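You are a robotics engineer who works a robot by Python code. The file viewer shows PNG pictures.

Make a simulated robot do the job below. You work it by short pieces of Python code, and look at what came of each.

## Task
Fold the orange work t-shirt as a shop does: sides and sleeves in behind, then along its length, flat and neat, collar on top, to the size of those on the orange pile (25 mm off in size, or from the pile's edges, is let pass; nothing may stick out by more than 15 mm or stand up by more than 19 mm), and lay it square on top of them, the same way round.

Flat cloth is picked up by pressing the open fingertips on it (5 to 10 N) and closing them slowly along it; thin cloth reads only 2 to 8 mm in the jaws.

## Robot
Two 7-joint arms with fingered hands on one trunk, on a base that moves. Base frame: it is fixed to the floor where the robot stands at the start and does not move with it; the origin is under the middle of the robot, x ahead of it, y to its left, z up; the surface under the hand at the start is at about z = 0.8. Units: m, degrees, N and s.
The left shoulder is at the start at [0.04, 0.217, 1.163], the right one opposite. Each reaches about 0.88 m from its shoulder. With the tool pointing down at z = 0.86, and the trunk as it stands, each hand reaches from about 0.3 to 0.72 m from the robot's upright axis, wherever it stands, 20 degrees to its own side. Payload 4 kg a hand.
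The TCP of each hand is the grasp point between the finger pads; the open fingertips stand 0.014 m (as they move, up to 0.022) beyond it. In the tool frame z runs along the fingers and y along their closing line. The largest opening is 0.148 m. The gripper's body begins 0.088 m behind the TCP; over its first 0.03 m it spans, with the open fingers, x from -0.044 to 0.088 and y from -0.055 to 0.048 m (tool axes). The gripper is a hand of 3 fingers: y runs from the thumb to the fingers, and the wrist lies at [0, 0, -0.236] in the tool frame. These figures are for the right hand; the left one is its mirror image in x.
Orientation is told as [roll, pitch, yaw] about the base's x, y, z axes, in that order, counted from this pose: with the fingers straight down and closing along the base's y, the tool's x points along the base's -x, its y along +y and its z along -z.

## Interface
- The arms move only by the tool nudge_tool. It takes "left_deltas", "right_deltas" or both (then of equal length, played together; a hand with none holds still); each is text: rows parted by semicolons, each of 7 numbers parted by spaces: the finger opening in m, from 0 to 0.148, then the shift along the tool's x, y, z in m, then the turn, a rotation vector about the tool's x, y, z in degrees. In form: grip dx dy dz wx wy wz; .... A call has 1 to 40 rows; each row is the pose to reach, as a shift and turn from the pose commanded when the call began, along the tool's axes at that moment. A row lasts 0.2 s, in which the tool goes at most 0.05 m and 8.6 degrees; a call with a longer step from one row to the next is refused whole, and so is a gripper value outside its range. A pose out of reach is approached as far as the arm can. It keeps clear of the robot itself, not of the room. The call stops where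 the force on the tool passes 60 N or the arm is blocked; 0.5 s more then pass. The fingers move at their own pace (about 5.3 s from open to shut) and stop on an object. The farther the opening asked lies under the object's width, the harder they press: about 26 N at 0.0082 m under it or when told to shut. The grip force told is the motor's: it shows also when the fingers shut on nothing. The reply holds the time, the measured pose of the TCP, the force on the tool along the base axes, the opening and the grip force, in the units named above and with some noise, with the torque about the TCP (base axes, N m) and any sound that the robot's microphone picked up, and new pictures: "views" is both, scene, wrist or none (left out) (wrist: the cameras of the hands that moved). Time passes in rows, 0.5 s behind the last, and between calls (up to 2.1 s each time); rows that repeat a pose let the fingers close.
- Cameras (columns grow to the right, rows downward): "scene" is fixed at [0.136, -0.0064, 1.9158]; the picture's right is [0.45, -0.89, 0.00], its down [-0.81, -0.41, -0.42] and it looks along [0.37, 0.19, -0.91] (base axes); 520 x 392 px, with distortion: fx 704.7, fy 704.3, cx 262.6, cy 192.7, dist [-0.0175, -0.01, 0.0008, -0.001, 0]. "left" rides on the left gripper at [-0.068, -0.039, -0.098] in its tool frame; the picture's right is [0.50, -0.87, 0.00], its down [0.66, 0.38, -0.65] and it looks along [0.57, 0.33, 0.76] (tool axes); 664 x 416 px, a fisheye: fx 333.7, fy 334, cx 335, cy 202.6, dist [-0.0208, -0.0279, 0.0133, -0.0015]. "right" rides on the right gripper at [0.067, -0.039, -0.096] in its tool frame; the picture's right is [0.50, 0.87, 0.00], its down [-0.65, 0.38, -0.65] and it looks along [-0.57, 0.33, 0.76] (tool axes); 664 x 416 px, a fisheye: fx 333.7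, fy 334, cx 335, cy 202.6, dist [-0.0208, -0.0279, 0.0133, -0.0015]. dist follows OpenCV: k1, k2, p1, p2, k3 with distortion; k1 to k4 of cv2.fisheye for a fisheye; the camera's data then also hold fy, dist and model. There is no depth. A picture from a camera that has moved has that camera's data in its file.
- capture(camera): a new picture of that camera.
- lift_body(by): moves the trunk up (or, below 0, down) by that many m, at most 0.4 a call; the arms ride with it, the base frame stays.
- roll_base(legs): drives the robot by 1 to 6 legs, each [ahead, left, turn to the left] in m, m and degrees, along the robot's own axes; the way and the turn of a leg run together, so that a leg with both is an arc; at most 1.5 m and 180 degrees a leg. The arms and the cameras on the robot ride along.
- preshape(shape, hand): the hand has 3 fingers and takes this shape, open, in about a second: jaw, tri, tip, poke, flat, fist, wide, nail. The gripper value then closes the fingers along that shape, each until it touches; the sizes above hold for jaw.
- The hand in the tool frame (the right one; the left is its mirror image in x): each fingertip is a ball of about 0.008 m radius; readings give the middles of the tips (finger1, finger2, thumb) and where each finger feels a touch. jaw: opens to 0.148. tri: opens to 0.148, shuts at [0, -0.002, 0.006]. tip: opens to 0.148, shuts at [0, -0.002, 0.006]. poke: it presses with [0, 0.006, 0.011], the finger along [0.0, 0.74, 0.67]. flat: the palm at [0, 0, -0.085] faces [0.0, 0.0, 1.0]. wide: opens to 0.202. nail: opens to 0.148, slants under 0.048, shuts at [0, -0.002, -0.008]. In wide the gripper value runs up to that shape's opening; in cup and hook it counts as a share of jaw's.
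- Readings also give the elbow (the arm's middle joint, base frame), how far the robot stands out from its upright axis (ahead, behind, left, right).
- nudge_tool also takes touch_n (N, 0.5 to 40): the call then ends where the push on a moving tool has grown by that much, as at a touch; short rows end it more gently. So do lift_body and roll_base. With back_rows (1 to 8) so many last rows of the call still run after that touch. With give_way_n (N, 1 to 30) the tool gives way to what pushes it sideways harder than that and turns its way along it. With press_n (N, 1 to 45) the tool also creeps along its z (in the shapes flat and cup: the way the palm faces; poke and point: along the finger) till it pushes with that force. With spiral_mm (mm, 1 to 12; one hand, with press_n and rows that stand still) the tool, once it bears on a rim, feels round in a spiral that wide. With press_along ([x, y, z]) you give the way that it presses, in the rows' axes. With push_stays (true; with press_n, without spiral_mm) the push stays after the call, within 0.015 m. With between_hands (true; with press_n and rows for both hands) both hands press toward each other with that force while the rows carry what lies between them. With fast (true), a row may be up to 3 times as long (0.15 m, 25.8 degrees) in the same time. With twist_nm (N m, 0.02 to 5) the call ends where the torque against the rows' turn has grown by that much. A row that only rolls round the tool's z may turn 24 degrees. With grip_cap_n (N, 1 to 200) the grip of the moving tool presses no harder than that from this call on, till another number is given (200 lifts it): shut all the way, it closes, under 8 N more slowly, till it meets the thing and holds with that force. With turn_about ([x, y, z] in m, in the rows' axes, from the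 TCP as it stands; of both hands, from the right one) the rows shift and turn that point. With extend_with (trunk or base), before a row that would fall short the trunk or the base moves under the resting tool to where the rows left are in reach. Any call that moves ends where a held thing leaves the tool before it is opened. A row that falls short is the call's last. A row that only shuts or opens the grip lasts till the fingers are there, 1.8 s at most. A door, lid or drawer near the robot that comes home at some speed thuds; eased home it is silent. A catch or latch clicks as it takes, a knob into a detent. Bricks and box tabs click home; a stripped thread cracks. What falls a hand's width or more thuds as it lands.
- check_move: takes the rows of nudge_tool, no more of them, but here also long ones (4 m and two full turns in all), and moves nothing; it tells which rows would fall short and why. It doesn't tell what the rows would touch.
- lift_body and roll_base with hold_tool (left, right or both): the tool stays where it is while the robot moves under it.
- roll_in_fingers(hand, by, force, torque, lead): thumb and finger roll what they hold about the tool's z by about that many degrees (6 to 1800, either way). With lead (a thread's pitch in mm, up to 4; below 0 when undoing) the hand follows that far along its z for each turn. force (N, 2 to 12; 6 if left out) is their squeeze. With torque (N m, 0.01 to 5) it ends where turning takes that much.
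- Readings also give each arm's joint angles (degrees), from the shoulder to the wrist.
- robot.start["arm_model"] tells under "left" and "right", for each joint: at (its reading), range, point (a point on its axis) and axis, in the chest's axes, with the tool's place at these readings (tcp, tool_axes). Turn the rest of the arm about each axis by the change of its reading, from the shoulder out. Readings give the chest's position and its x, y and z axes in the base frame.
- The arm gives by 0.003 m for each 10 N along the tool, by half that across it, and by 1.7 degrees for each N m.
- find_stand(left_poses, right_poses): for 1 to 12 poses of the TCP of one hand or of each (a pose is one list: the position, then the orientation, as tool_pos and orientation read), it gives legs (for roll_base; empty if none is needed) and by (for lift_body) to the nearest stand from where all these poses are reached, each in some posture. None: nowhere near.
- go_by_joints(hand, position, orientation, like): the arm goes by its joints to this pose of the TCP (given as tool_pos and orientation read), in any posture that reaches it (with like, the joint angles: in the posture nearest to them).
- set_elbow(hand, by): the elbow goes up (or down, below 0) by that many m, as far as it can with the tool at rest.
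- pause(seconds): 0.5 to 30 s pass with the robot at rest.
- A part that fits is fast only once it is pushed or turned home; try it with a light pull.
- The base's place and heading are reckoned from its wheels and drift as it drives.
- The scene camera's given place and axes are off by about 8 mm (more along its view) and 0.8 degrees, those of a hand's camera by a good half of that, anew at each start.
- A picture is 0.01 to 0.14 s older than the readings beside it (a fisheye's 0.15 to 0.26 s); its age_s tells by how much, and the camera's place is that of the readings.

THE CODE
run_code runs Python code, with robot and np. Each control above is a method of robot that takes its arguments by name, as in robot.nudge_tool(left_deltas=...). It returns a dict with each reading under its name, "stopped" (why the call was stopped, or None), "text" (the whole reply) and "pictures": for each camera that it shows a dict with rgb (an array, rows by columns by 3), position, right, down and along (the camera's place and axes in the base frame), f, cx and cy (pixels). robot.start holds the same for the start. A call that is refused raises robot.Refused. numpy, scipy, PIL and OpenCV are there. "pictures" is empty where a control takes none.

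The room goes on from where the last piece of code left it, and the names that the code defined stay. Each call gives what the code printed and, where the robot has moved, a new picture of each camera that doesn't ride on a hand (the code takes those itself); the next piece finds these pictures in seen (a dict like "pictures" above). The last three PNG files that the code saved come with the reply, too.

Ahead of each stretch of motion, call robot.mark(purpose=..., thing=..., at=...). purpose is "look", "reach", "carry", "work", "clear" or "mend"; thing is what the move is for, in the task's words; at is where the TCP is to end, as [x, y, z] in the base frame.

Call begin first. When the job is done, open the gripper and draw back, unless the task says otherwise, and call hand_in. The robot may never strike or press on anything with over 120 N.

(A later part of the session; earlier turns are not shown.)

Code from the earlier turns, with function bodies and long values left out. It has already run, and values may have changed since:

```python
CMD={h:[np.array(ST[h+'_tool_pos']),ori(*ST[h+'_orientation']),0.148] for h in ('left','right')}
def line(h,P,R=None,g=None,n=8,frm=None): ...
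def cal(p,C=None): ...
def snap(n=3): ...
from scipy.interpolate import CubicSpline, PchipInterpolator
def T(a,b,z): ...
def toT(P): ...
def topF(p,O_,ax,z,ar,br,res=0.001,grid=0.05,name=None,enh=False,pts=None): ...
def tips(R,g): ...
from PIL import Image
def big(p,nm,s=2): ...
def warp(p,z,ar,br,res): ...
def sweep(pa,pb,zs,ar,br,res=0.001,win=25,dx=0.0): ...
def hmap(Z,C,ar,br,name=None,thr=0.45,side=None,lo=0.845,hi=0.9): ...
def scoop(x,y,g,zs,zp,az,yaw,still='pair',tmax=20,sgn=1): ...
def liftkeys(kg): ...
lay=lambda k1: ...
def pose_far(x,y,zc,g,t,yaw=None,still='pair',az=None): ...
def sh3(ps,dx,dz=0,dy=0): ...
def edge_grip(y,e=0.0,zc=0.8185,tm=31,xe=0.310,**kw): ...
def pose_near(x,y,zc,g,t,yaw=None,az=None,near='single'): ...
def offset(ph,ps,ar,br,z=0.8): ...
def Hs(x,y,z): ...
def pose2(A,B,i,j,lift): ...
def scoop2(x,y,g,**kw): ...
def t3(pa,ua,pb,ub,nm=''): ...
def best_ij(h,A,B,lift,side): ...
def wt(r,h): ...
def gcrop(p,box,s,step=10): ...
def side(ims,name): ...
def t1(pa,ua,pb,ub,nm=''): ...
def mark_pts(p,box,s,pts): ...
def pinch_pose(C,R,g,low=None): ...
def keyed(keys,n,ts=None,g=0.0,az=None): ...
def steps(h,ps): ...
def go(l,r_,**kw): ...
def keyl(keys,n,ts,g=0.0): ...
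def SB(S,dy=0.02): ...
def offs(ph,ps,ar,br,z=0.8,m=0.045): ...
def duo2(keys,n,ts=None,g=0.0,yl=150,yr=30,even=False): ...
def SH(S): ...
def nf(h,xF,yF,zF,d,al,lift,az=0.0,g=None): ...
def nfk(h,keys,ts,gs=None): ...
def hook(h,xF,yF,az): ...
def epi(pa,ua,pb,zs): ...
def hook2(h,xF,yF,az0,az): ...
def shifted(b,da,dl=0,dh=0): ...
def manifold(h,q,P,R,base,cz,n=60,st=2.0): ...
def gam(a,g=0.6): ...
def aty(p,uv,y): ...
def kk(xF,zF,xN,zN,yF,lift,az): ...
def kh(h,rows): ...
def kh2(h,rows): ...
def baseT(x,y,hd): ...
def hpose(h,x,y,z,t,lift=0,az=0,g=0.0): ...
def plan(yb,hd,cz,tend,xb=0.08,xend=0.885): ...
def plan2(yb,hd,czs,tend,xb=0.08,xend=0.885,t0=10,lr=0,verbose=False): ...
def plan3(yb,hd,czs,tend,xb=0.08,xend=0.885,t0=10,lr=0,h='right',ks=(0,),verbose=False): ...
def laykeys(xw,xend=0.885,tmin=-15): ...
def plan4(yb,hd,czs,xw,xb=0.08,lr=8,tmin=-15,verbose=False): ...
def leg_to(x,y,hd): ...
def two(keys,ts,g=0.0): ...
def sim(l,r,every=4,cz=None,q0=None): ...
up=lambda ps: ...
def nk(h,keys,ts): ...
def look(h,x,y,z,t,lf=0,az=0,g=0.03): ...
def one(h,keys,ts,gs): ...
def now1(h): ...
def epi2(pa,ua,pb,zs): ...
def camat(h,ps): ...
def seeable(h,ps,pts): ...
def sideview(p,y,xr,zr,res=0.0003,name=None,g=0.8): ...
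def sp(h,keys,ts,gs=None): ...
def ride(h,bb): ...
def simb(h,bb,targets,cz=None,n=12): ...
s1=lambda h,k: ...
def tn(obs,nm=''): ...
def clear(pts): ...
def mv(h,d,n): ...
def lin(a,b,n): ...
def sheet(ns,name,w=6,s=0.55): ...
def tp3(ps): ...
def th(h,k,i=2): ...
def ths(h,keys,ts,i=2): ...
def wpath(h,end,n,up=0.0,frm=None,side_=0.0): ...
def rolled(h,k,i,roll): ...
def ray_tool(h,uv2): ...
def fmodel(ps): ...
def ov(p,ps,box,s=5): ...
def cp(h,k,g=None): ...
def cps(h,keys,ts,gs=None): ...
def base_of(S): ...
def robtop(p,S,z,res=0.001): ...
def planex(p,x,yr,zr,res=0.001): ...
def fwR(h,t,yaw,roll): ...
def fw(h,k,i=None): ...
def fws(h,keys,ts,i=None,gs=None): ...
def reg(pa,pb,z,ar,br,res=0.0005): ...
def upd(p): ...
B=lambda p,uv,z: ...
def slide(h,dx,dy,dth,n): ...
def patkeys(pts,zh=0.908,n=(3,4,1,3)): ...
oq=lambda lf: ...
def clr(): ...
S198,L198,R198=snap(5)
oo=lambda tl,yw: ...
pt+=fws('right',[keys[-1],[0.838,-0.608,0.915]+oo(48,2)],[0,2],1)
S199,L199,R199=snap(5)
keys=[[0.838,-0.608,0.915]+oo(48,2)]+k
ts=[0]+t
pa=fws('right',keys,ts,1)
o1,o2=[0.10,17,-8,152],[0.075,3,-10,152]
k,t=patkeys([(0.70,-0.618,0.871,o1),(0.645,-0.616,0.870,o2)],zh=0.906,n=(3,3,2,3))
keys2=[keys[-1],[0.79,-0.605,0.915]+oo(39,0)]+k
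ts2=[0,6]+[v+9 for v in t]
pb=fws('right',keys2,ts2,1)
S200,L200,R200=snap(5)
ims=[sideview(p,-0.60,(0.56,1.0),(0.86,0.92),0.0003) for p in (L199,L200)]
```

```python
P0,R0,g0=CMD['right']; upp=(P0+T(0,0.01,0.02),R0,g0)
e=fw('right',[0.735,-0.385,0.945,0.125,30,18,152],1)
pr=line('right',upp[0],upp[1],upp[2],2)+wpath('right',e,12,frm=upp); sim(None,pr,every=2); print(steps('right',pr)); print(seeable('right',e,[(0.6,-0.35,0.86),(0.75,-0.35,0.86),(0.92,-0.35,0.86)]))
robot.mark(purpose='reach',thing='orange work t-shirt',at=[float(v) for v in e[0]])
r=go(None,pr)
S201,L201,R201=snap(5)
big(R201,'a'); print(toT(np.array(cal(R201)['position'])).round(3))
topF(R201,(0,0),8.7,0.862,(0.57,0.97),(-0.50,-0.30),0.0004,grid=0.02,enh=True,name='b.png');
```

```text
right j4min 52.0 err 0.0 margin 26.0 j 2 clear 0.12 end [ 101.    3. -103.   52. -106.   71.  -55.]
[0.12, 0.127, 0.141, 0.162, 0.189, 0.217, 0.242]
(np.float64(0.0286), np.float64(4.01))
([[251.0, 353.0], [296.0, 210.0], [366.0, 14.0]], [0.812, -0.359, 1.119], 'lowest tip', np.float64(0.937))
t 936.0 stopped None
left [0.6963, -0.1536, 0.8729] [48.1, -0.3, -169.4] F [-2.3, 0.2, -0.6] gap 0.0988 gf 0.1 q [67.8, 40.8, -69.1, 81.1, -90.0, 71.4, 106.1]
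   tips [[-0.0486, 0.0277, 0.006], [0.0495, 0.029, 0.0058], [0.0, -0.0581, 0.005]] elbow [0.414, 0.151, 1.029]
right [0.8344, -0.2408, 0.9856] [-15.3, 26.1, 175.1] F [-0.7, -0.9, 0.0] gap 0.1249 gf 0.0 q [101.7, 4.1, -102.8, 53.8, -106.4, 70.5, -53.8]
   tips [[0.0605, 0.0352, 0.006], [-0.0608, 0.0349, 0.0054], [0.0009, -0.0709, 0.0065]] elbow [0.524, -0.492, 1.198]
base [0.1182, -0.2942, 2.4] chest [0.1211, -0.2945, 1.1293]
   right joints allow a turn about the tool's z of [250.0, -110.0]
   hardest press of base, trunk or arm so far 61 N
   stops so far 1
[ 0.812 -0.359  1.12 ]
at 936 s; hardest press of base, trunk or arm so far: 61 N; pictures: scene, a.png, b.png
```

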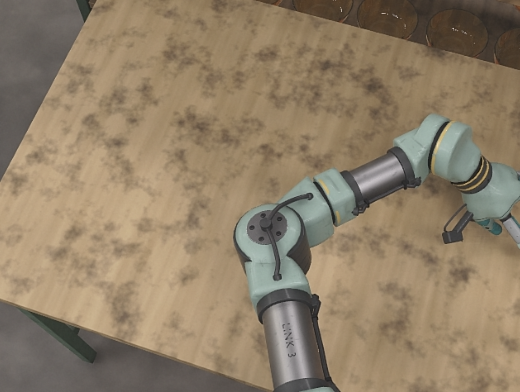

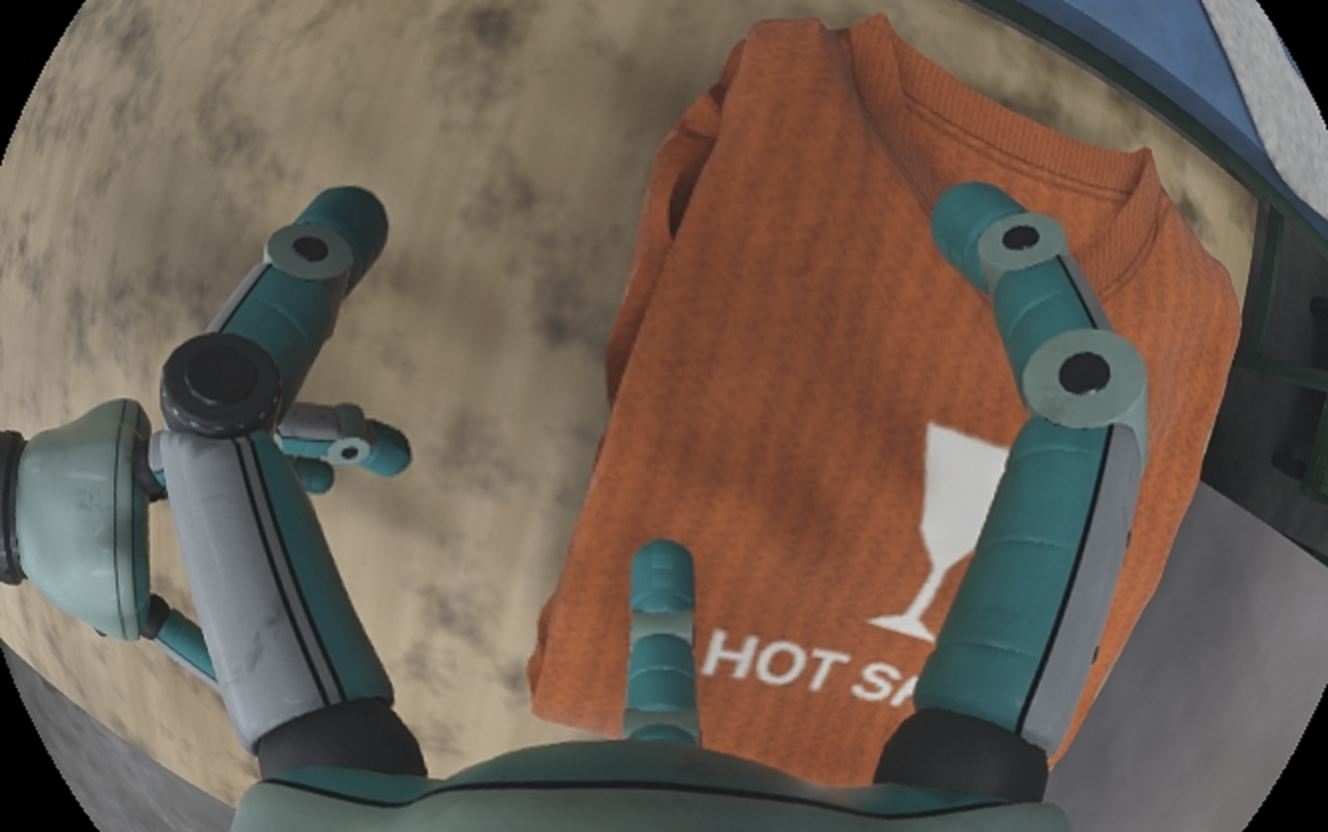

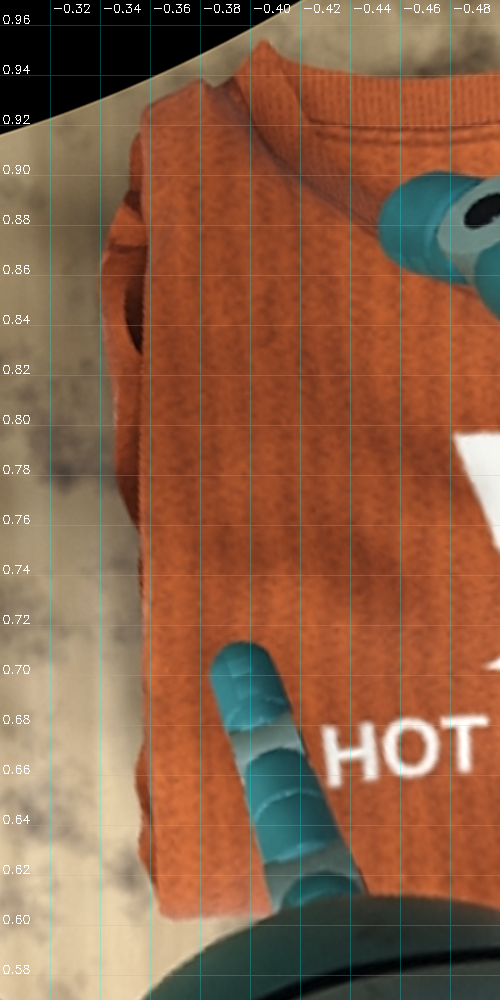

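```python
az=34; xx=0.835
oa=[0.10,0,-55,az]; ob=[0.10,0,-61,az]
pl=ths('left',[[0.665,-0.225,0.83,0.10,0,-48,2],[0.70,-0.24,0.84,0.10,0,-50,9],[0.79,-0.285,0.852,0.10,0,-53,26],[xx-0.003,-0.318,0.855]+oa],[0,4,10,15])
eR=fw('right',[0.745,-0.53,0.96,0.14,32,4,152],1); pr=wpath('right',eR,8)+[eR]*7
pt=ths('left',[[xx-0.003,-0.318,0.855]+oa,[xx,-0.331,0.853]+oa,[xx,-0.342,0.860]+oa,[xx,-0.354,0.867,0.10,0,-58,az],[xx,-0.37,0.870]+ob,[xx,-0.392,0.871]+ob],[0,3,6,9,12,17])
sim(pl+pt,pr); print(steps('left',pl+pt))
robot.mark(purpose='reach',thing='orange work t-shirt',at=[float(v) for v in pl[-1][0]])
r=go(pl,pr,quiet=True)
S202,L202,R202=snap(3)
robot.mark(purpose='work',thing='orange work t-shirt',at=[float(v) for v in pt[-1][0]])
r=go(pt,None,touch_n=4)
print(tp3(CMD['left']).round(3))
S203,L203,R203=snap(3)
big(L203,'a'); big(R203,'b')
M=reg(R202,R203,0.88,(0.64,0.95),(-0.65,-0.42))
```

```text
left j4min 42.0 err 0.0 margin 33.0 j 2 clear 0.572 end [ 73.  10. -63.  44. -99.  44. 133.]
right j4min 53.0 err 0.0 margin 28.0 j 2 clear 0.167 end [ 103.   17. -105.   55. -108.   71.  -51.]
[0.243, 0.192, 0.167, 0.167]
(np.float64(0.0199), np.float64(3.22))
t 944.2 stopped None
left [0.9013, -0.2784, 0.9243] [60.9, 0.0, -137.3] F [-2.1, 1.9, -0.8] gap 0.0977 gf 0.2 q [73.5, 10.7, -64.3, 45.2, -99.9, 43.8, 135.2]
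   tips [[-0.0486, 0.0277, 0.006], [0.0495, 0.029, 0.0058], [0.0005, -0.0573, 0.0053]] elbow [0.497, -0.022, 1.039]
right [0.877, -0.3947, 1.0067] [-16.2, 28.0, 160.9] F [-0.8, -1.8, 0.5] gap 0.1397 gf 0.1 q [104.1, 17.4, -105.3, 56.7, -108.7, 70.7, -50.2]
   tips [[0.068, 0.0376, 0.0062], [-0.0686, 0.0395, 0.0066], [-0.0004, -0.0773, 0.0057]] elbow [0.516, -0.577, 1.21]
base [0.1182, -0.2942, 2.4] chest [0.1218, -0.2961, 1.1293]
   left joints allow a turn about the tool's z of [300.0, -40.0]
   hardest press of base, trunk or arm so far 61 N
   stops so far 1
[[ 0.9   -0.399  0.947]
 [ 0.817 -0.455  0.947]
 [ 0.835 -0.392  0.871]]
n 1414 rot 0.02 scale 0.9957 shifts [[0.0013, -0.0015], [-0.0001, -0.002], [0.0, -0.0008]]
at 944 s; hardest press of base, trunk or arm so far: 61 N; pictures: scene, a.png, b.png
```

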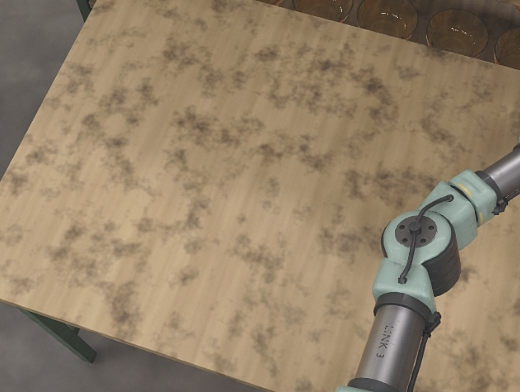

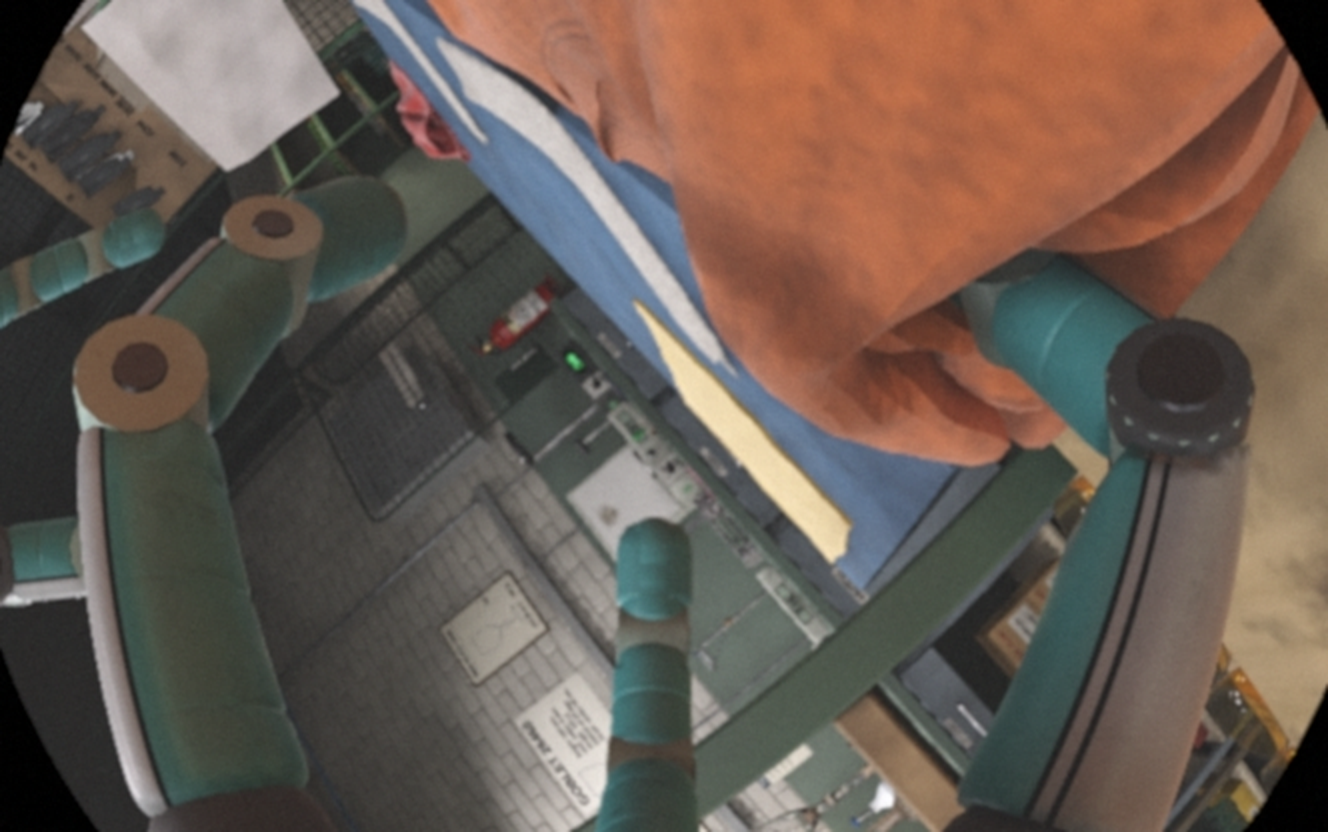

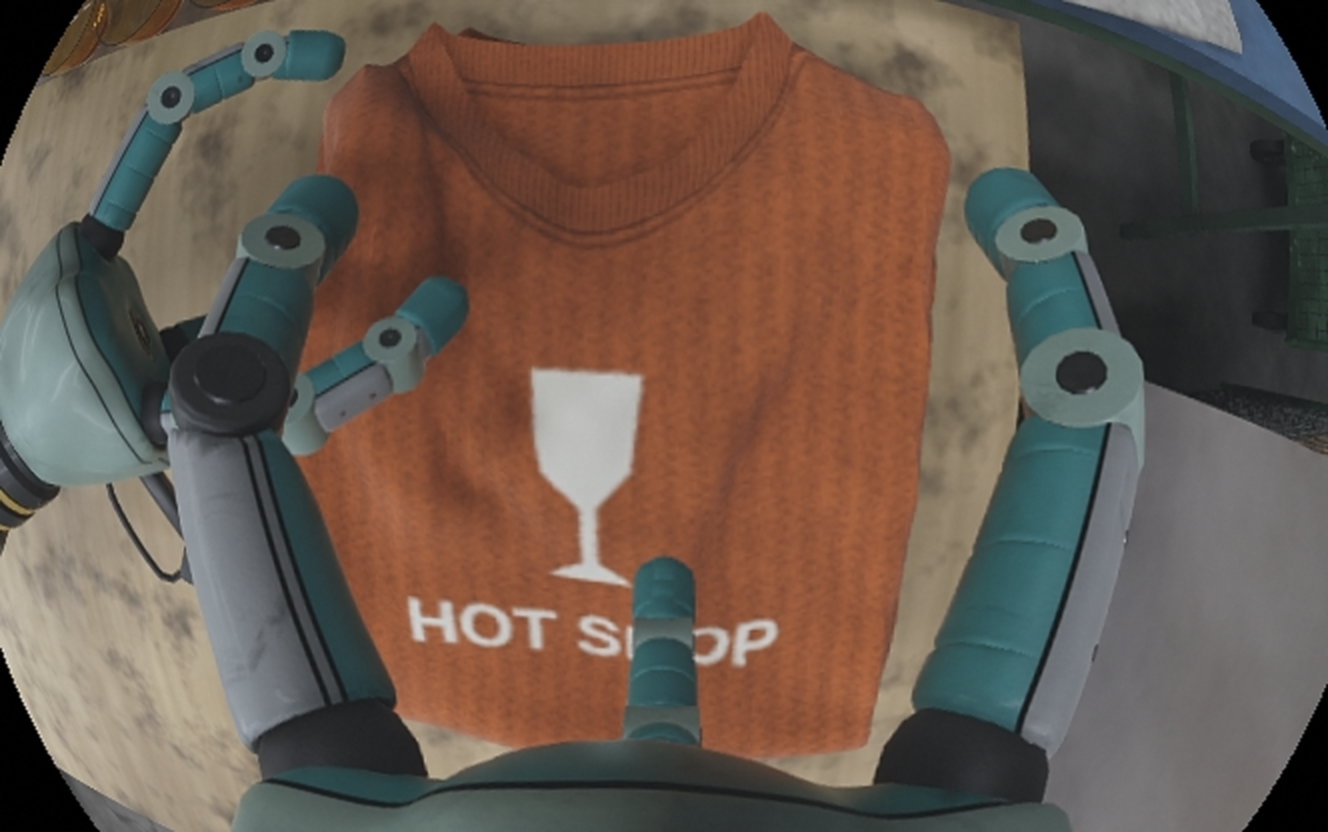

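```python
pl=ths('left',[[xx,-0.392,0.871]+ob,[xx,-0.392,0.860]+ob,[xx,-0.392,0.860]+ob],[0,4,5])
robot.mark(purpose='work',thing='orange work t-shirt',at=[float(v) for v in pl[-1][0]])
r=go(pl,None,touch_n=9,quiet=True); print(r['stopped'],r['left_ft_force']); c=tp3(CMD['left'])[2]; print(c.round(4))
eL=[0.695,-0.215,0.83,0.125,0,-48,2]
pl=ths('left',[list(c)+ob,[xx,-0.39,0.876]+ob,[xx,-0.365,0.879]+ob,[xx-0.003,-0.33,0.88,0.10,0,-57,33],[0.79,-0.28,0.868,0.11,0,-53,22],[0.725,-0.232,0.843,0.12,0,-50,8],eL],[0,3,6,10,15,20,24])
print(seeable('left',pl[-1],[(0.6,-0.36,0.88),(0.75,-0.36,0.88),(0.92,-0.36,0.88)]))
eR=fw('right',[0.745,-0.39,0.935,0.125,31,18,152],1); pr=[tuple(CMD['right'])]*15+wpath('right',eR,9); sim(pl,pr)
robot.mark(purpose='clear',thing='orange work t-shirt',at=[float(v) for v in pl[-1][0]])
r=go(pl,pr)
S204,L204,R204=snap(5)
big(R204,'a'); print(toT(np.array(cal(R204)['position'])).round(3),toT(np.array(cal(L204)['position'])).round(3))
side([topF(p,(0,0),8.7,0.862,(0.57,0.97),(-0.50,-0.30),0.0004,grid=0.02,enh=True) for p in (R201,R204)],'b.png')
sideview(L204,-0.36,(0.56,0.97),(0.79,0.92),0.0003,'c.png');
```

```text
None [-2.9, 1.1, 5.4]
[ 0.835 -0.392  0.86 ]
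([[140.0, 22.0], [285.0, 200.0], [381.0, 308.0]], [0.632, -0.168, 0.917], 'lowest tip', np.float64(0.822))
left j4min 43.0 err 0.0 margin 33.0 j 2 clear 0.572 end [ 71.  36. -69.  71. -89.  76. 100.]
right j4min 50.0 err 0.0 margin 26.0 j 2 clear 0.167 end [  99.    3. -103.   50. -106.   69.  -56.]
[0.167, 0.167, 0.167, 0.167, 0.179, 0.223]
t 952.4 stopped None
left [0.727, -0.1501, 0.8885] [48.0, -0.2, -169.0] F [-1.6, 0.5, -0.5] gap 0.1274 gf 0.0 q [71.4, 37.2, -69.7, 72.3, -88.9, 75.3, 101.3]
   tips [[-0.0622, 0.0357, 0.0057], [0.062, 0.0363, 0.0059], [-0.0004, -0.0721, 0.0057]] elbow [0.433, 0.132, 1.042]
right [0.8445, -0.2447, 0.9766] [-15.5, 27.2, 175.2] F [-0.8, -0.8, -0.1] gap 0.1249 gf 0.1 q [100.4, 4.0, -103.0, 52.2, -106.7, 68.4, -54.4]
   tips [[0.0612, 0.035, 0.006], [-0.0603, 0.0347, 0.0059], [0.0002, -0.0698, 0.0057]] elbow [0.525, -0.491, 1.19]
base [0.1182, -0.2942, 2.4] chest [0.1213, -0.2946, 1.1293]
   left joints allow a turn about the tool's z of [270.0, -70.0]
   right joints allow a turn about the tool's z of [250.0, -110.0]
   hardest press of base, trunk or arm so far 61 N
   stops so far 1
[ 0.819 -0.364  1.111] [ 0.63  -0.168  0.918]
at 952 s; hardest press of base, trunk or arm so far: 61 N; pictures: scene, a.png, b.png, c.png
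```

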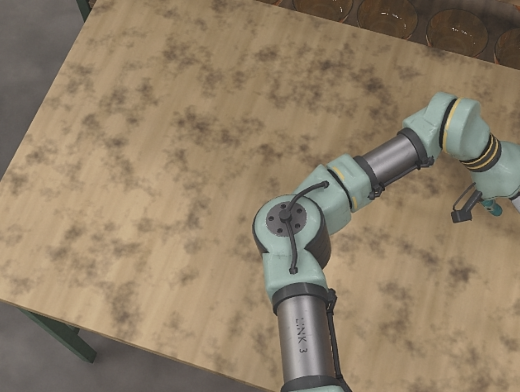

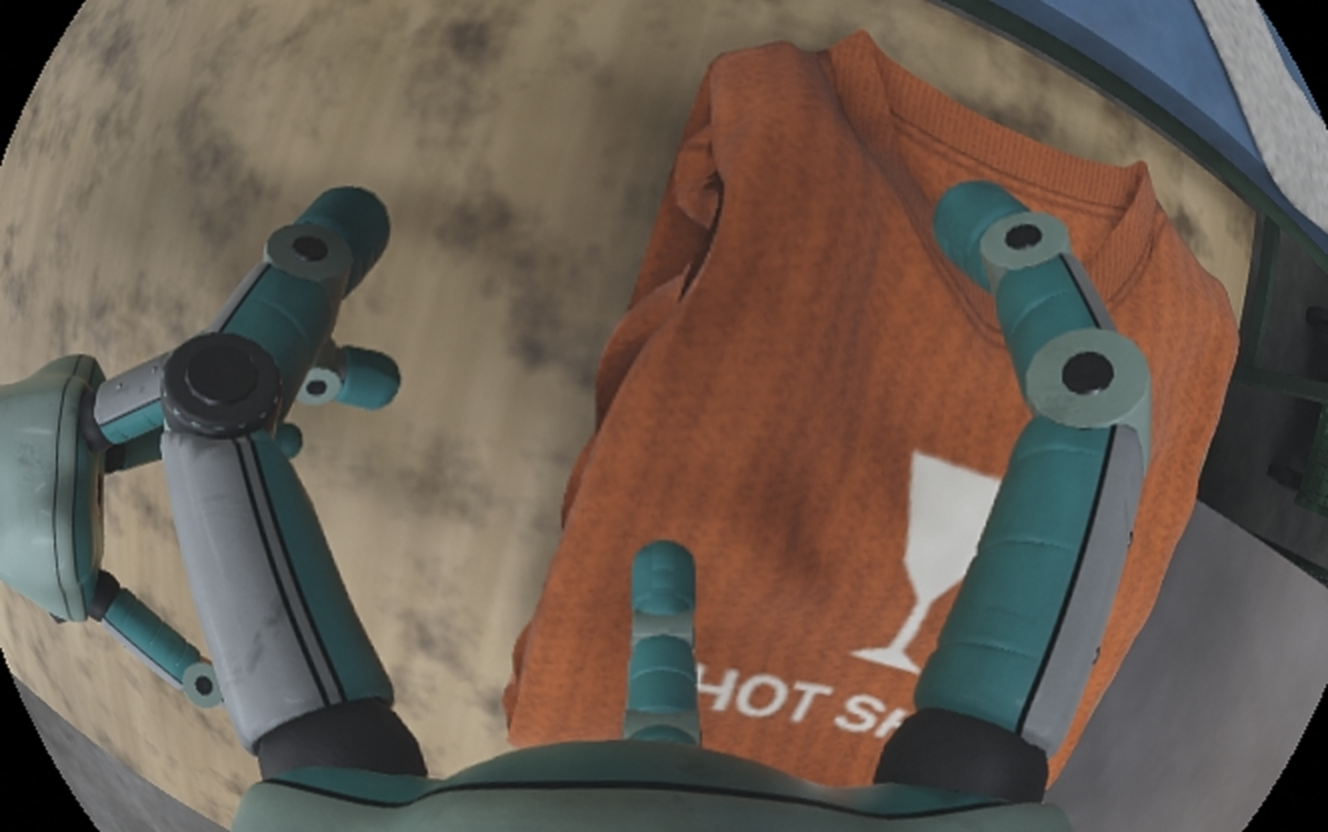

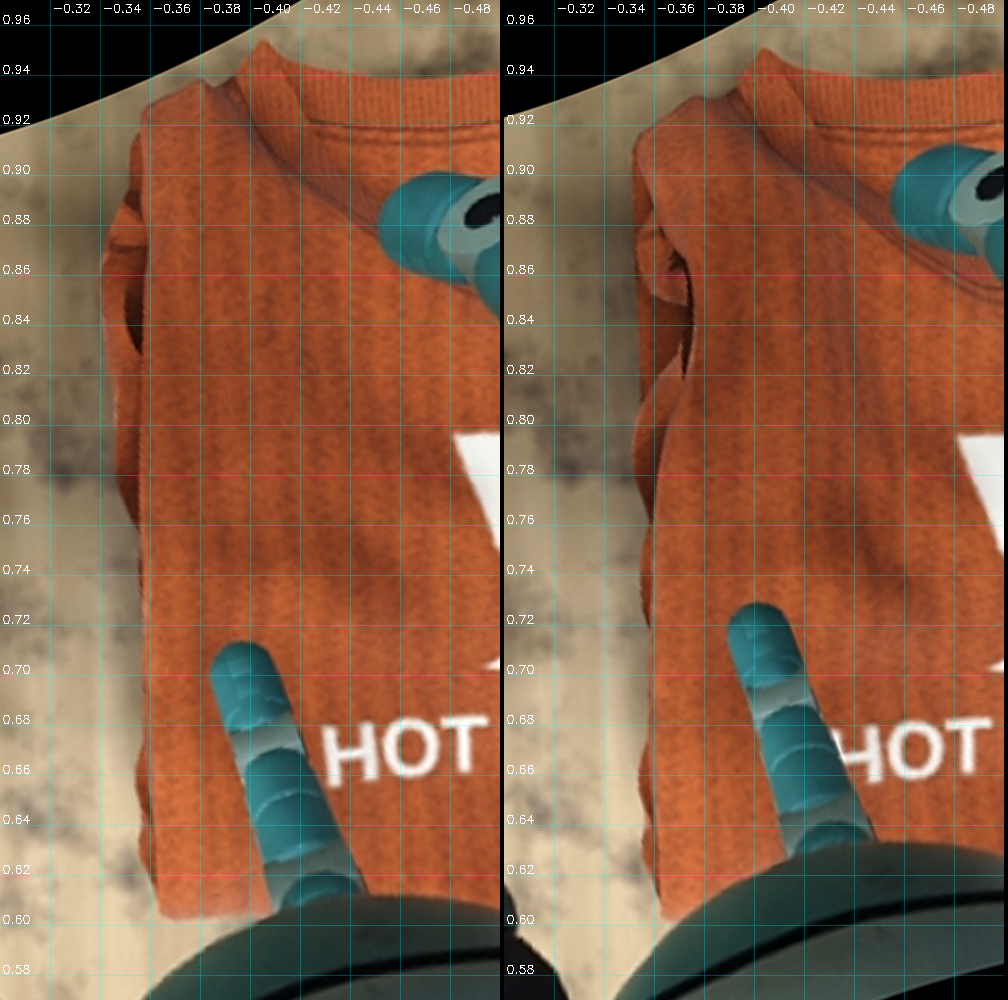

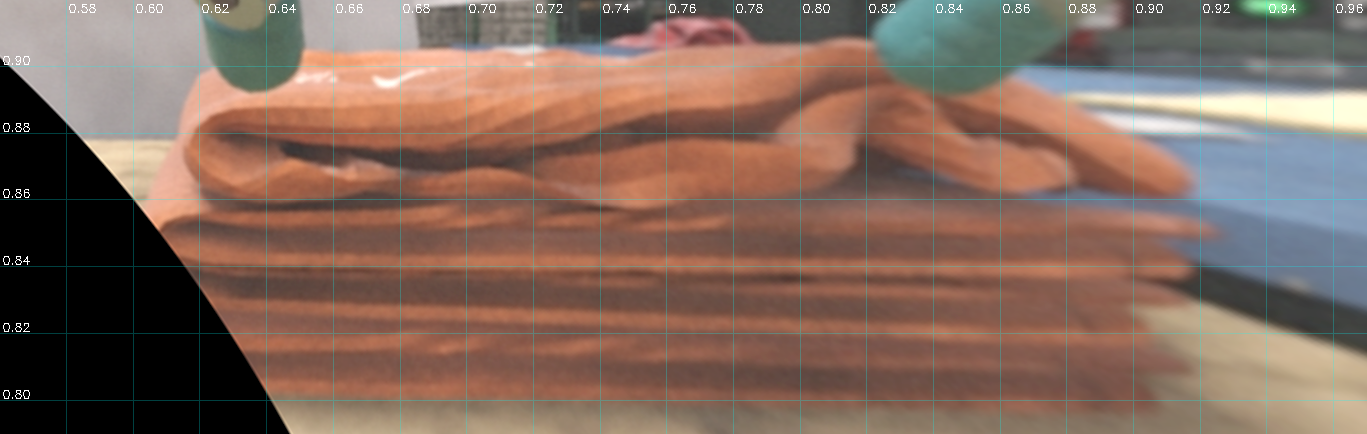

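```python
oo=lambda tl,yw:[0.125,tl,yw,152]
keys=[[0.745,-0.39,0.935]+oo(31,18),[0.80,-0.384,0.93]+oo(42,14),[0.832,-0.381,0.917]+oo(48,12),[0.833,-0.390,0.871]+oo(48,12),[0.833,-0.390,0.871]+oo(48,12),[0.833,-0.390,0.908]+oo(48,12)]; ts=[0,4,7,13,16,19]
pt=fws('right',keys,ts,1); sim(None,pt,every=4); print(tp3(pt[13]).round(3).tolist())
robot.mark(purpose='work',thing='orange work t-shirt',at=[float(v) for v in pt[13][0]])
r=go(None,pt)
S205,L205,R205=snap(5)
big(R205,'a'); print(toT(np.array(cal(R205)['position'])).round(3))
side([topF(p,(0,0),8.7,0.862,(0.70,0.97),(-0.50,-0.30),0.0004,grid=0.02,enh=True) for p in (R204,R205)],'b.png')
sideview(L205,-0.36,(0.56,0.97),(0.79,0.92),0.0003,'c.png');
```

```text
right j4min 39.0 err 0.0 margin 22.0 j 2 clear 0.254 end [  93.    0. -101.   40. -116.   48.  -42.]
[0.254, 0.268, 0.273, 0.272, 0.272]
[[0.916, -0.431, 0.951], [0.833, -0.39, 0.871], [0.887, -0.312, 0.948]]
t 957.5 stopped None
left [0.727, -0.1501, 0.8885] [48.0, -0.2, -169.0] F [-1.4, 0.6, -0.2] gap 0.1274 gf 0.1 q [71.4, 37.2, -69.7, 72.3, -88.9, 75.3, 101.3]
   tips [[-0.0622, 0.0357, 0.0057], [0.062, 0.0363, 0.0059], [-0.0004, -0.0721, 0.0057]] elbow [0.433, 0.132, 1.042]
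right [0.9212, -0.2418, 0.9651] [-27.4, 41.1, 162.3] F [-1.6, -1.2, 0.5] gap 0.126 gf 0.2 q [93.6, 1.1, -102.0, 42.7, -117.1, 48.3, -39.6]
   tips [[0.0612, 0.035, 0.006], [-0.0603, 0.0347, 0.0059], [-0.0004, -0.071, 0.0065]] elbow [0.528, -0.473, 1.147]
base [0.1182, -0.2942, 2.4] chest [0.1214, -0.2945, 1.1293]
   right joints allow a turn about the tool's z of [230.0, -130.0]
   hardest press of base, trunk or arm so far 61 N
   stops so far 1
[ 0.856 -0.384  1.1  ]
at 958 s; hardest press of base, trunk or arm so far: 61 N; pictures: scene, a.png, b.png, c.png
```

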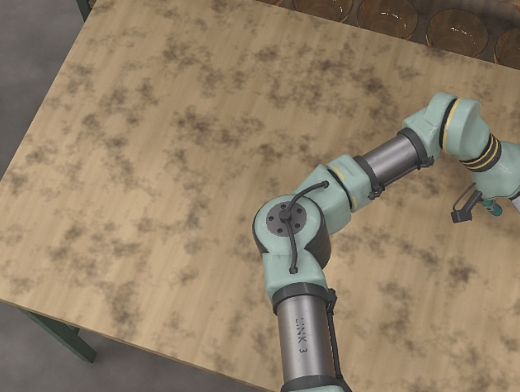

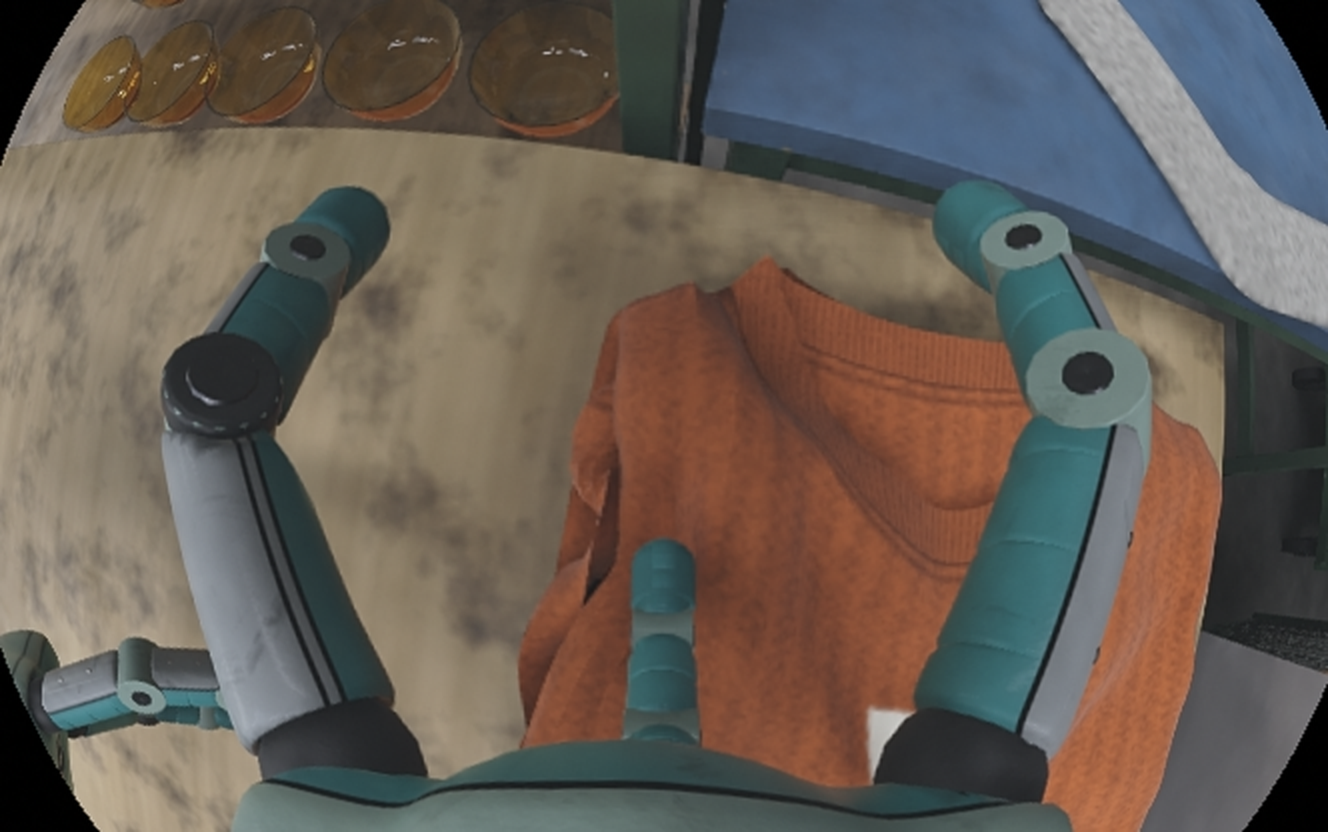

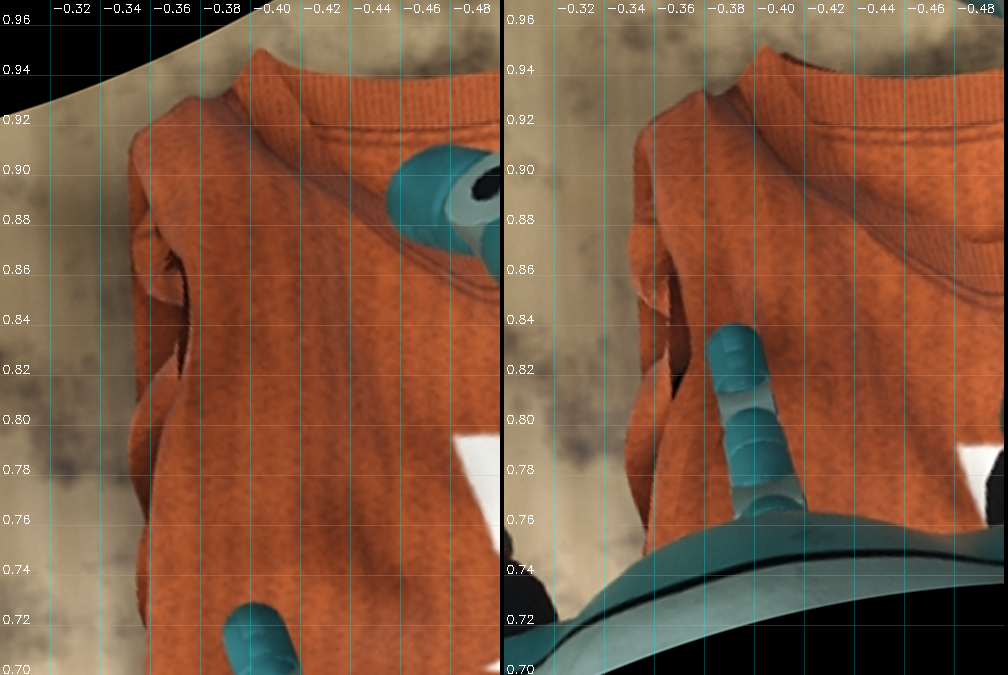

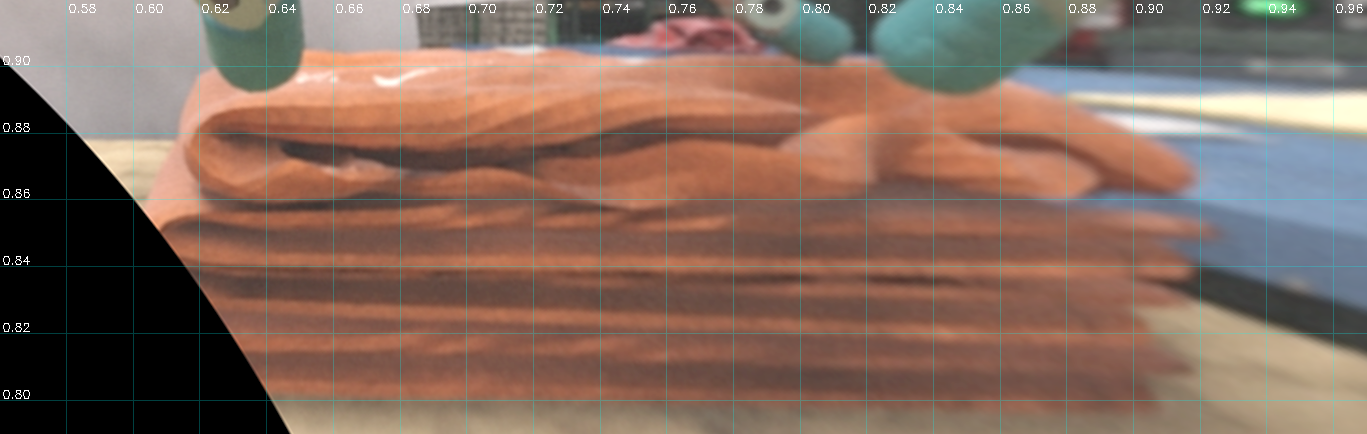

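```python
def fw2(h,k):
    R=fwR(h,*k[4:7]); tp=tips(R,k[3]); lo=np.argsort(tp[:,2])[:2]; return (T(*k[:3])-tp[lo].mean(0),R,float(k[3]))
for roll in (90,210):
  for xx,tl in ((0.872,56),(0.79,38),(0.71,20)):
    e=fw2('right',[xx,-0.405,0.872,0.045,tl,0,roll]); print(roll,xx,tp3(e).round(3).tolist(),'cam',toT(e[0]+e[1]@np.array([0.067,-0.039,-0.096])).round(3)); sim(None,wpath('right',e,12),every=20)
```

```text
90 0.872 [[0.872, -0.432, 0.872], [0.872, -0.378, 0.872], [0.898, -0.405, 0.91]] cam [ 0.818 -0.472  0.974]
right j4min 41.0 err 0.0 margin 7.0 j 5 clear 0.258 end [  80.    2.  -94.   47. -157.   50.   52.]
[0.269]
90 0.79 [[0.79, -0.432, 0.872], [0.79, -0.378, 0.872], [0.826, -0.405, 0.901]] cam [ 0.77  -0.472  0.986]
right j4min 42.0 err 0.0 margin 24.0 j 2 clear 0.221 end [  88.    8. -100.   63. -138.   68.   42.]
[0.267]
90 0.71 [[0.71, -0.432, 0.872], [0.71, -0.378, 0.872], [0.754, -0.405, 0.888]] cam [ 0.726 -0.472  0.986]
right j4min 42.0 err 0.0 margin 24.0 j 2 clear 0.211 end [  93.   10. -102.   68. -122.   81.   33.]
[0.266]
210 0.872 [[0.898, -0.405, 0.91], [0.872, -0.432, 0.872], [0.872, -0.378, 0.872]] cam [ 0.818 -0.338  0.974]
right j4min 41.0 err 0.0 margin 22.0 j 2 clear 0.266 end [  90.   -1. -121.   47. -140.   40.  -50.]
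[0.27]
210 0.79 [[0.826, -0.405, 0.901], [0.79, -0.432, 0.872], [0.79, -0.378, 0.872]] cam [ 0.77  -0.338  0.986]
right j4min 42.0 err 0.0 margin 24.0 j 2 clear 0.238 end [  97.    5. -119.   63. -121.   55.  -68.]
[0.267]
210 0.71 [[0.754, -0.405, 0.888], [0.71, -0.432, 0.872], [0.71, -0.378, 0.872]] cam [ 0.726 -0.338  0.986]
right j4min 42.0 err 0.0 margin 24.0 j 2 clear 0.223 end [ 100.    7. -116.   68. -107.   70.  -83.]
[0.266]
at 958 s; hardest press of base, trunk or arm so far: 61 N; pictures: none, as the robot has not moved
```

```python
def fw2s(h,keys,ts): return [fw2(h,k) for k in PchipInterpolator(ts,np.array(keys,float))(np.arange(1,ts[-1]+1))]
o2_=lambda tl:[0.045,tl,0,210]
e=fw2('right',[0.872,-0.402,0.912]+o2_(56))
pa=wpath('right',e,12,up=0.008); print(steps('right',pa),min(tp3(p)[:,2].min() for p in pa))
k,t=patkeys([(0.872,-0.402,0.869,o2_(56)),(0.835,-0.402,0.870,o2_(47)),(0.795,-0.402,0.870,o2_(39))],zh=0.908,n=(2,3,3,2))
keys=[[0.872,-0.402,0.912]+o2_(56)]+k[1:]; ts=[0]+[v-2 for v in t[1:]]
pb=fw2s('right',keys,ts)
k,t=patkeys([(0.755,-0.402,0.870,o2_(30)),(0.71,-0.402,0.870,o2_(20))],zh=0.908,n=(2,3,3,2))
pc=fw2s('right',[keys[-1]]+k+[[0.71,-0.402,0.925]+o2_(20)],[0]+t+[t[-1]+2])
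sim(None,pa+pb+pc,every=8); print(len(pa+pb),len(pc),steps('right',pa+pb+pc))
robot.mark(purpose='work',thing='orange work t-shirt',at=[float(v) for v in pc[-1][0]])
r=go(None,pa+pb,quiet=True)
r=go(None,pc)
S206,L206,R206=snap(5)
big(R206,'a'); print(toT(np.array(cal(R206)['position'])).round(3))
side([topF(p,(0,0),8.7,0.862,(0.57,0.97),(-0.50,-0.30),0.0004,grid=0.02,enh=True) for p in (R204,R206)],'b.png')
sideview(L206,-0.36,(0.56,0.97),(0.79,0.92),0.0003,'c.png');
```

```text
(np.float64(0.0046), np.float64(5.38)) 0.9090570498958438
right j4min 41.0 err 0.0 margin 22.0 j 2 clear 0.23 end [ 107.    6. -118.   68. -100.   71.  -86.]
[0.27, 0.265, 0.273, 0.259, 0.242, 0.237, 0.236, 0.231]
40 22 (np.float64(0.0259), np.float64(6.08))
t 971.8 stopped None
left [0.727, -0.1501, 0.8885] [48.0, -0.2, -169.0] F [-1.9, 0.2, -0.5] gap 0.1274 gf 0.0 q [71.4, 37.1, -69.7, 72.2, -88.9, 75.3, 101.2]
   tips [[-0.0622, 0.0357, 0.0057], [0.062, 0.0363, 0.0059], [-0.0004, -0.0721, 0.0057]] elbow [0.433, 0.132, 1.042]
right [0.7736, -0.288, 0.9365] [10.3, 17.5, -139.6] F [-0.2, -1.8, 0.3] gap 0.0437 gf 0.0 q [107.3, 7.2, -117.2, 70.0, -101.6, 71.7, -84.7]
   tips [[0.026, 0.0153, 0.0056], [-0.0261, 0.0152, 0.0055], [0.0003, -0.0295, 0.0064]] elbow [0.518, -0.515, 1.226]
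base [0.1182, -0.2942, 2.4] chest [0.1211, -0.2946, 1.1293]
   right joints allow a turn about the tool's z of [280.0, -80.0]
   hardest press of base, trunk or arm so far 61 N
   stops so far 1
[ 0.73  -0.329  1.051]
at 972 s; hardest press of base, trunk or arm so far: 61 N; pictures: scene, a.png, b.png, c.png
```

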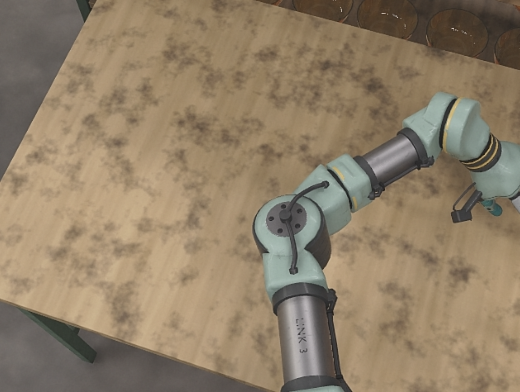

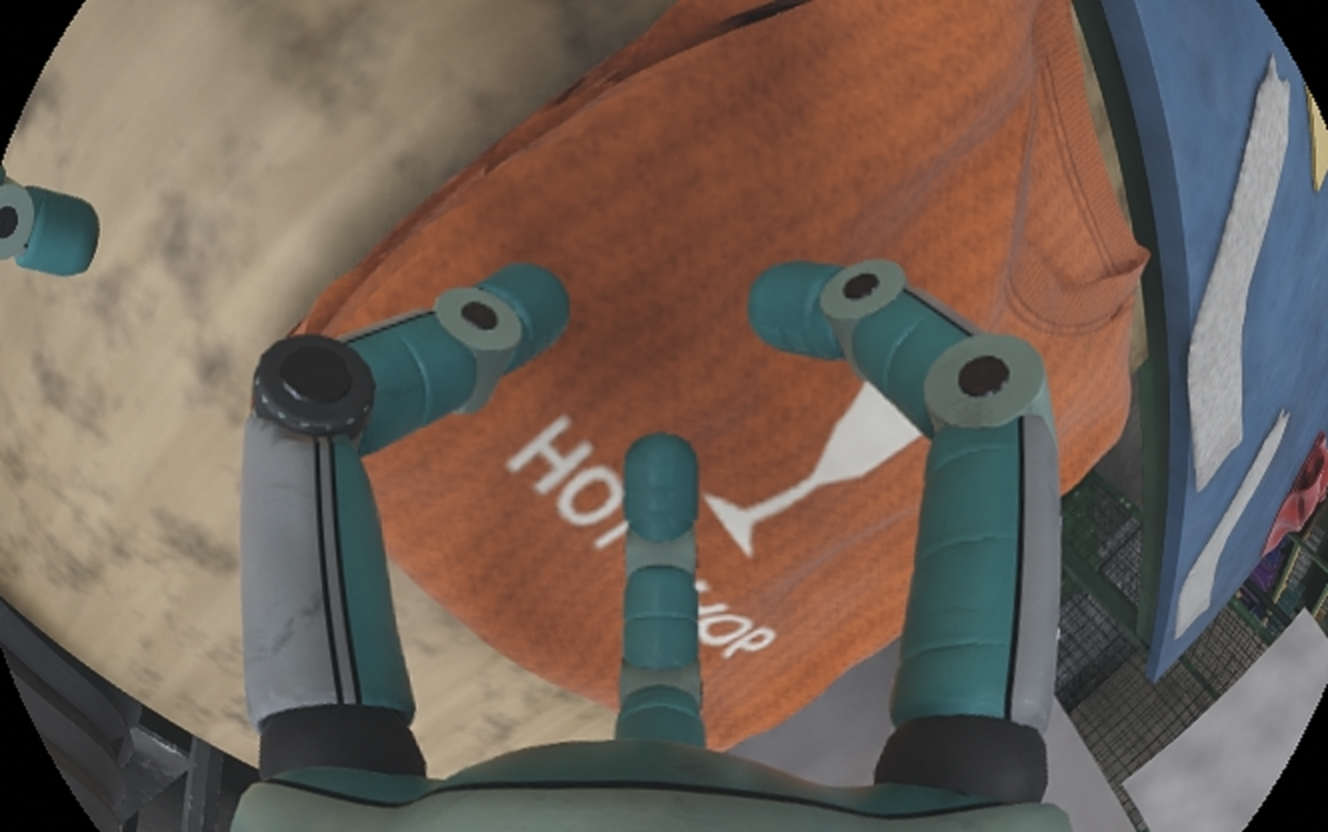

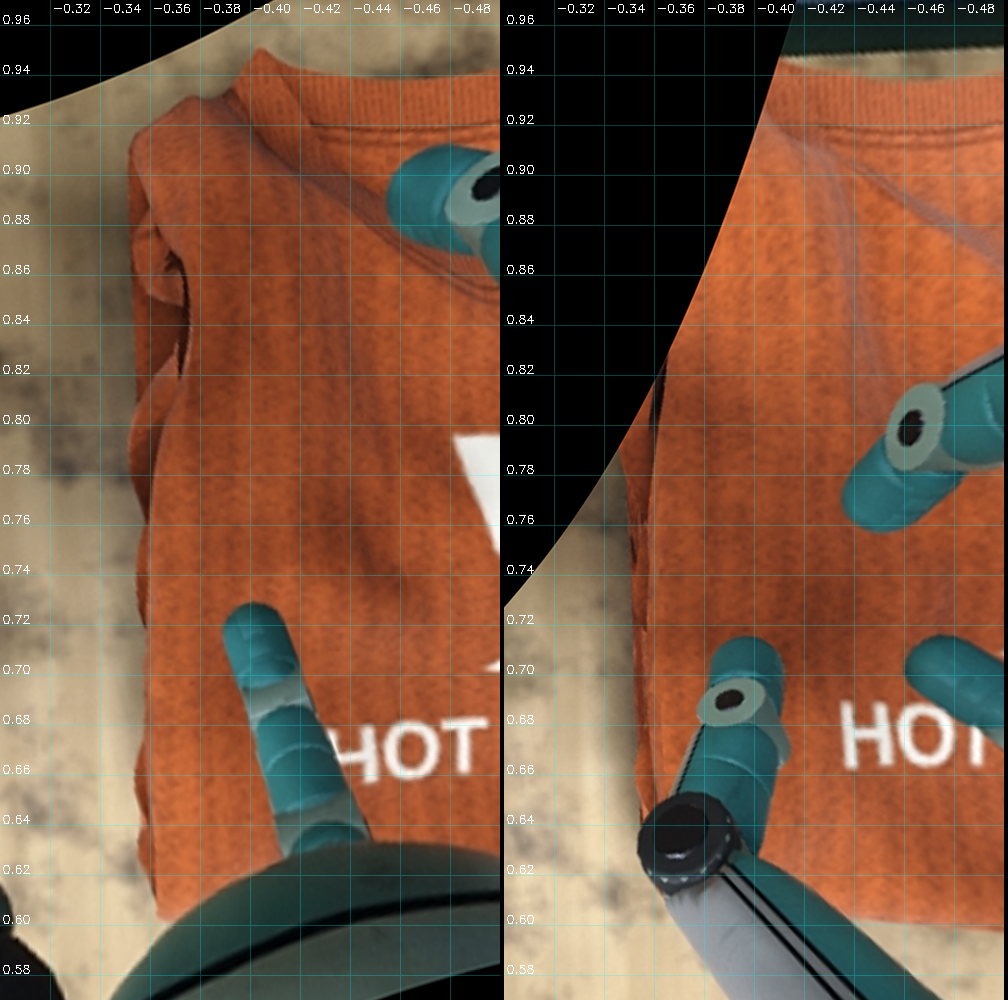

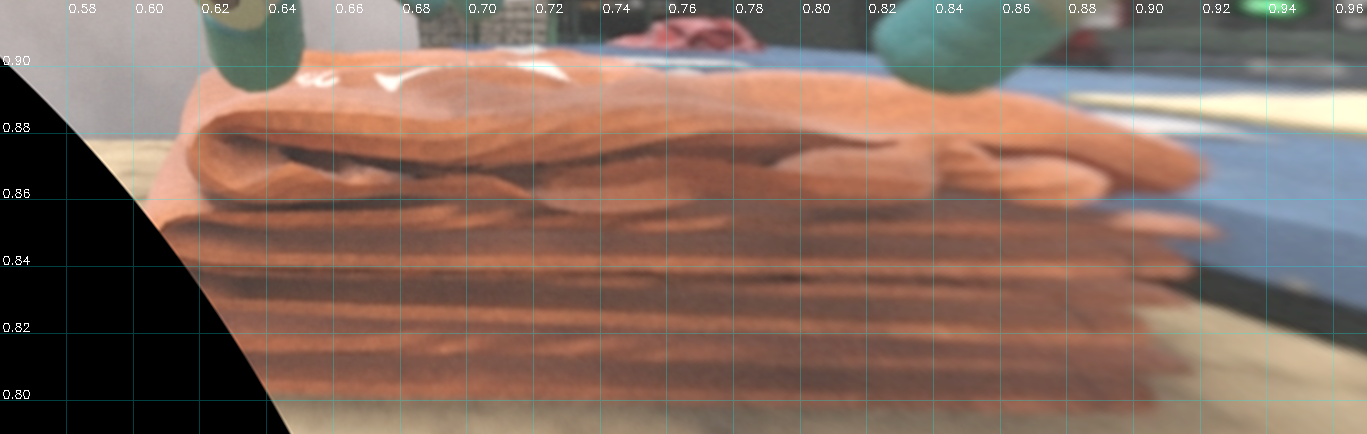

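```python
eR=fw('right',[0.745,-0.39,0.955,0.125,32,18,152],1); pr=wpath('right',eR,9); sim(None,pr); print(steps('right',pr))
robot.mark(purpose='look',thing='orange work t-shirt',at=[float(v) for v in eR[0]])
r=go(None,pr,quiet=True)
S207,L207,R207=snap(5)
big(R207,'a'); print(toT(np.array(cal(R207)['position'])).round(3))
side([topF(p,(0,0),8.7,0.862,(0.57,0.97),(-0.50,-0.30),0.0004,grid=0.02,enh=True) for p in (R204,R207)],'b.png')
ar=(0.59,0.96); br=(-0.66,-0.34)
Z,C=sweep(R206,R207,np.arange(0.852,0.915,0.001),ar,br,win=21)
hmap(Z,C,None,None,'c.png',thr=0.45,side=topF(R207,(0,0),8.7,0.88,ar,br,0.0005,grid=0.02),lo=0.855,hi=0.905);
```

```text
right j4min 51.0 err 0.0 margin 26.0 j 2 clear 0.23 end [ 103.    3. -108.   51. -100.   66.  -55.]
[0.23, 0.238, 0.251]
(np.float64(0.0144), np.float64(6.09))
[ 0.816 -0.366  1.133]
at 974 s; hardest press of base, trunk or arm so far: 61 N; pictures: scene, a.png, b.png, c.png
```

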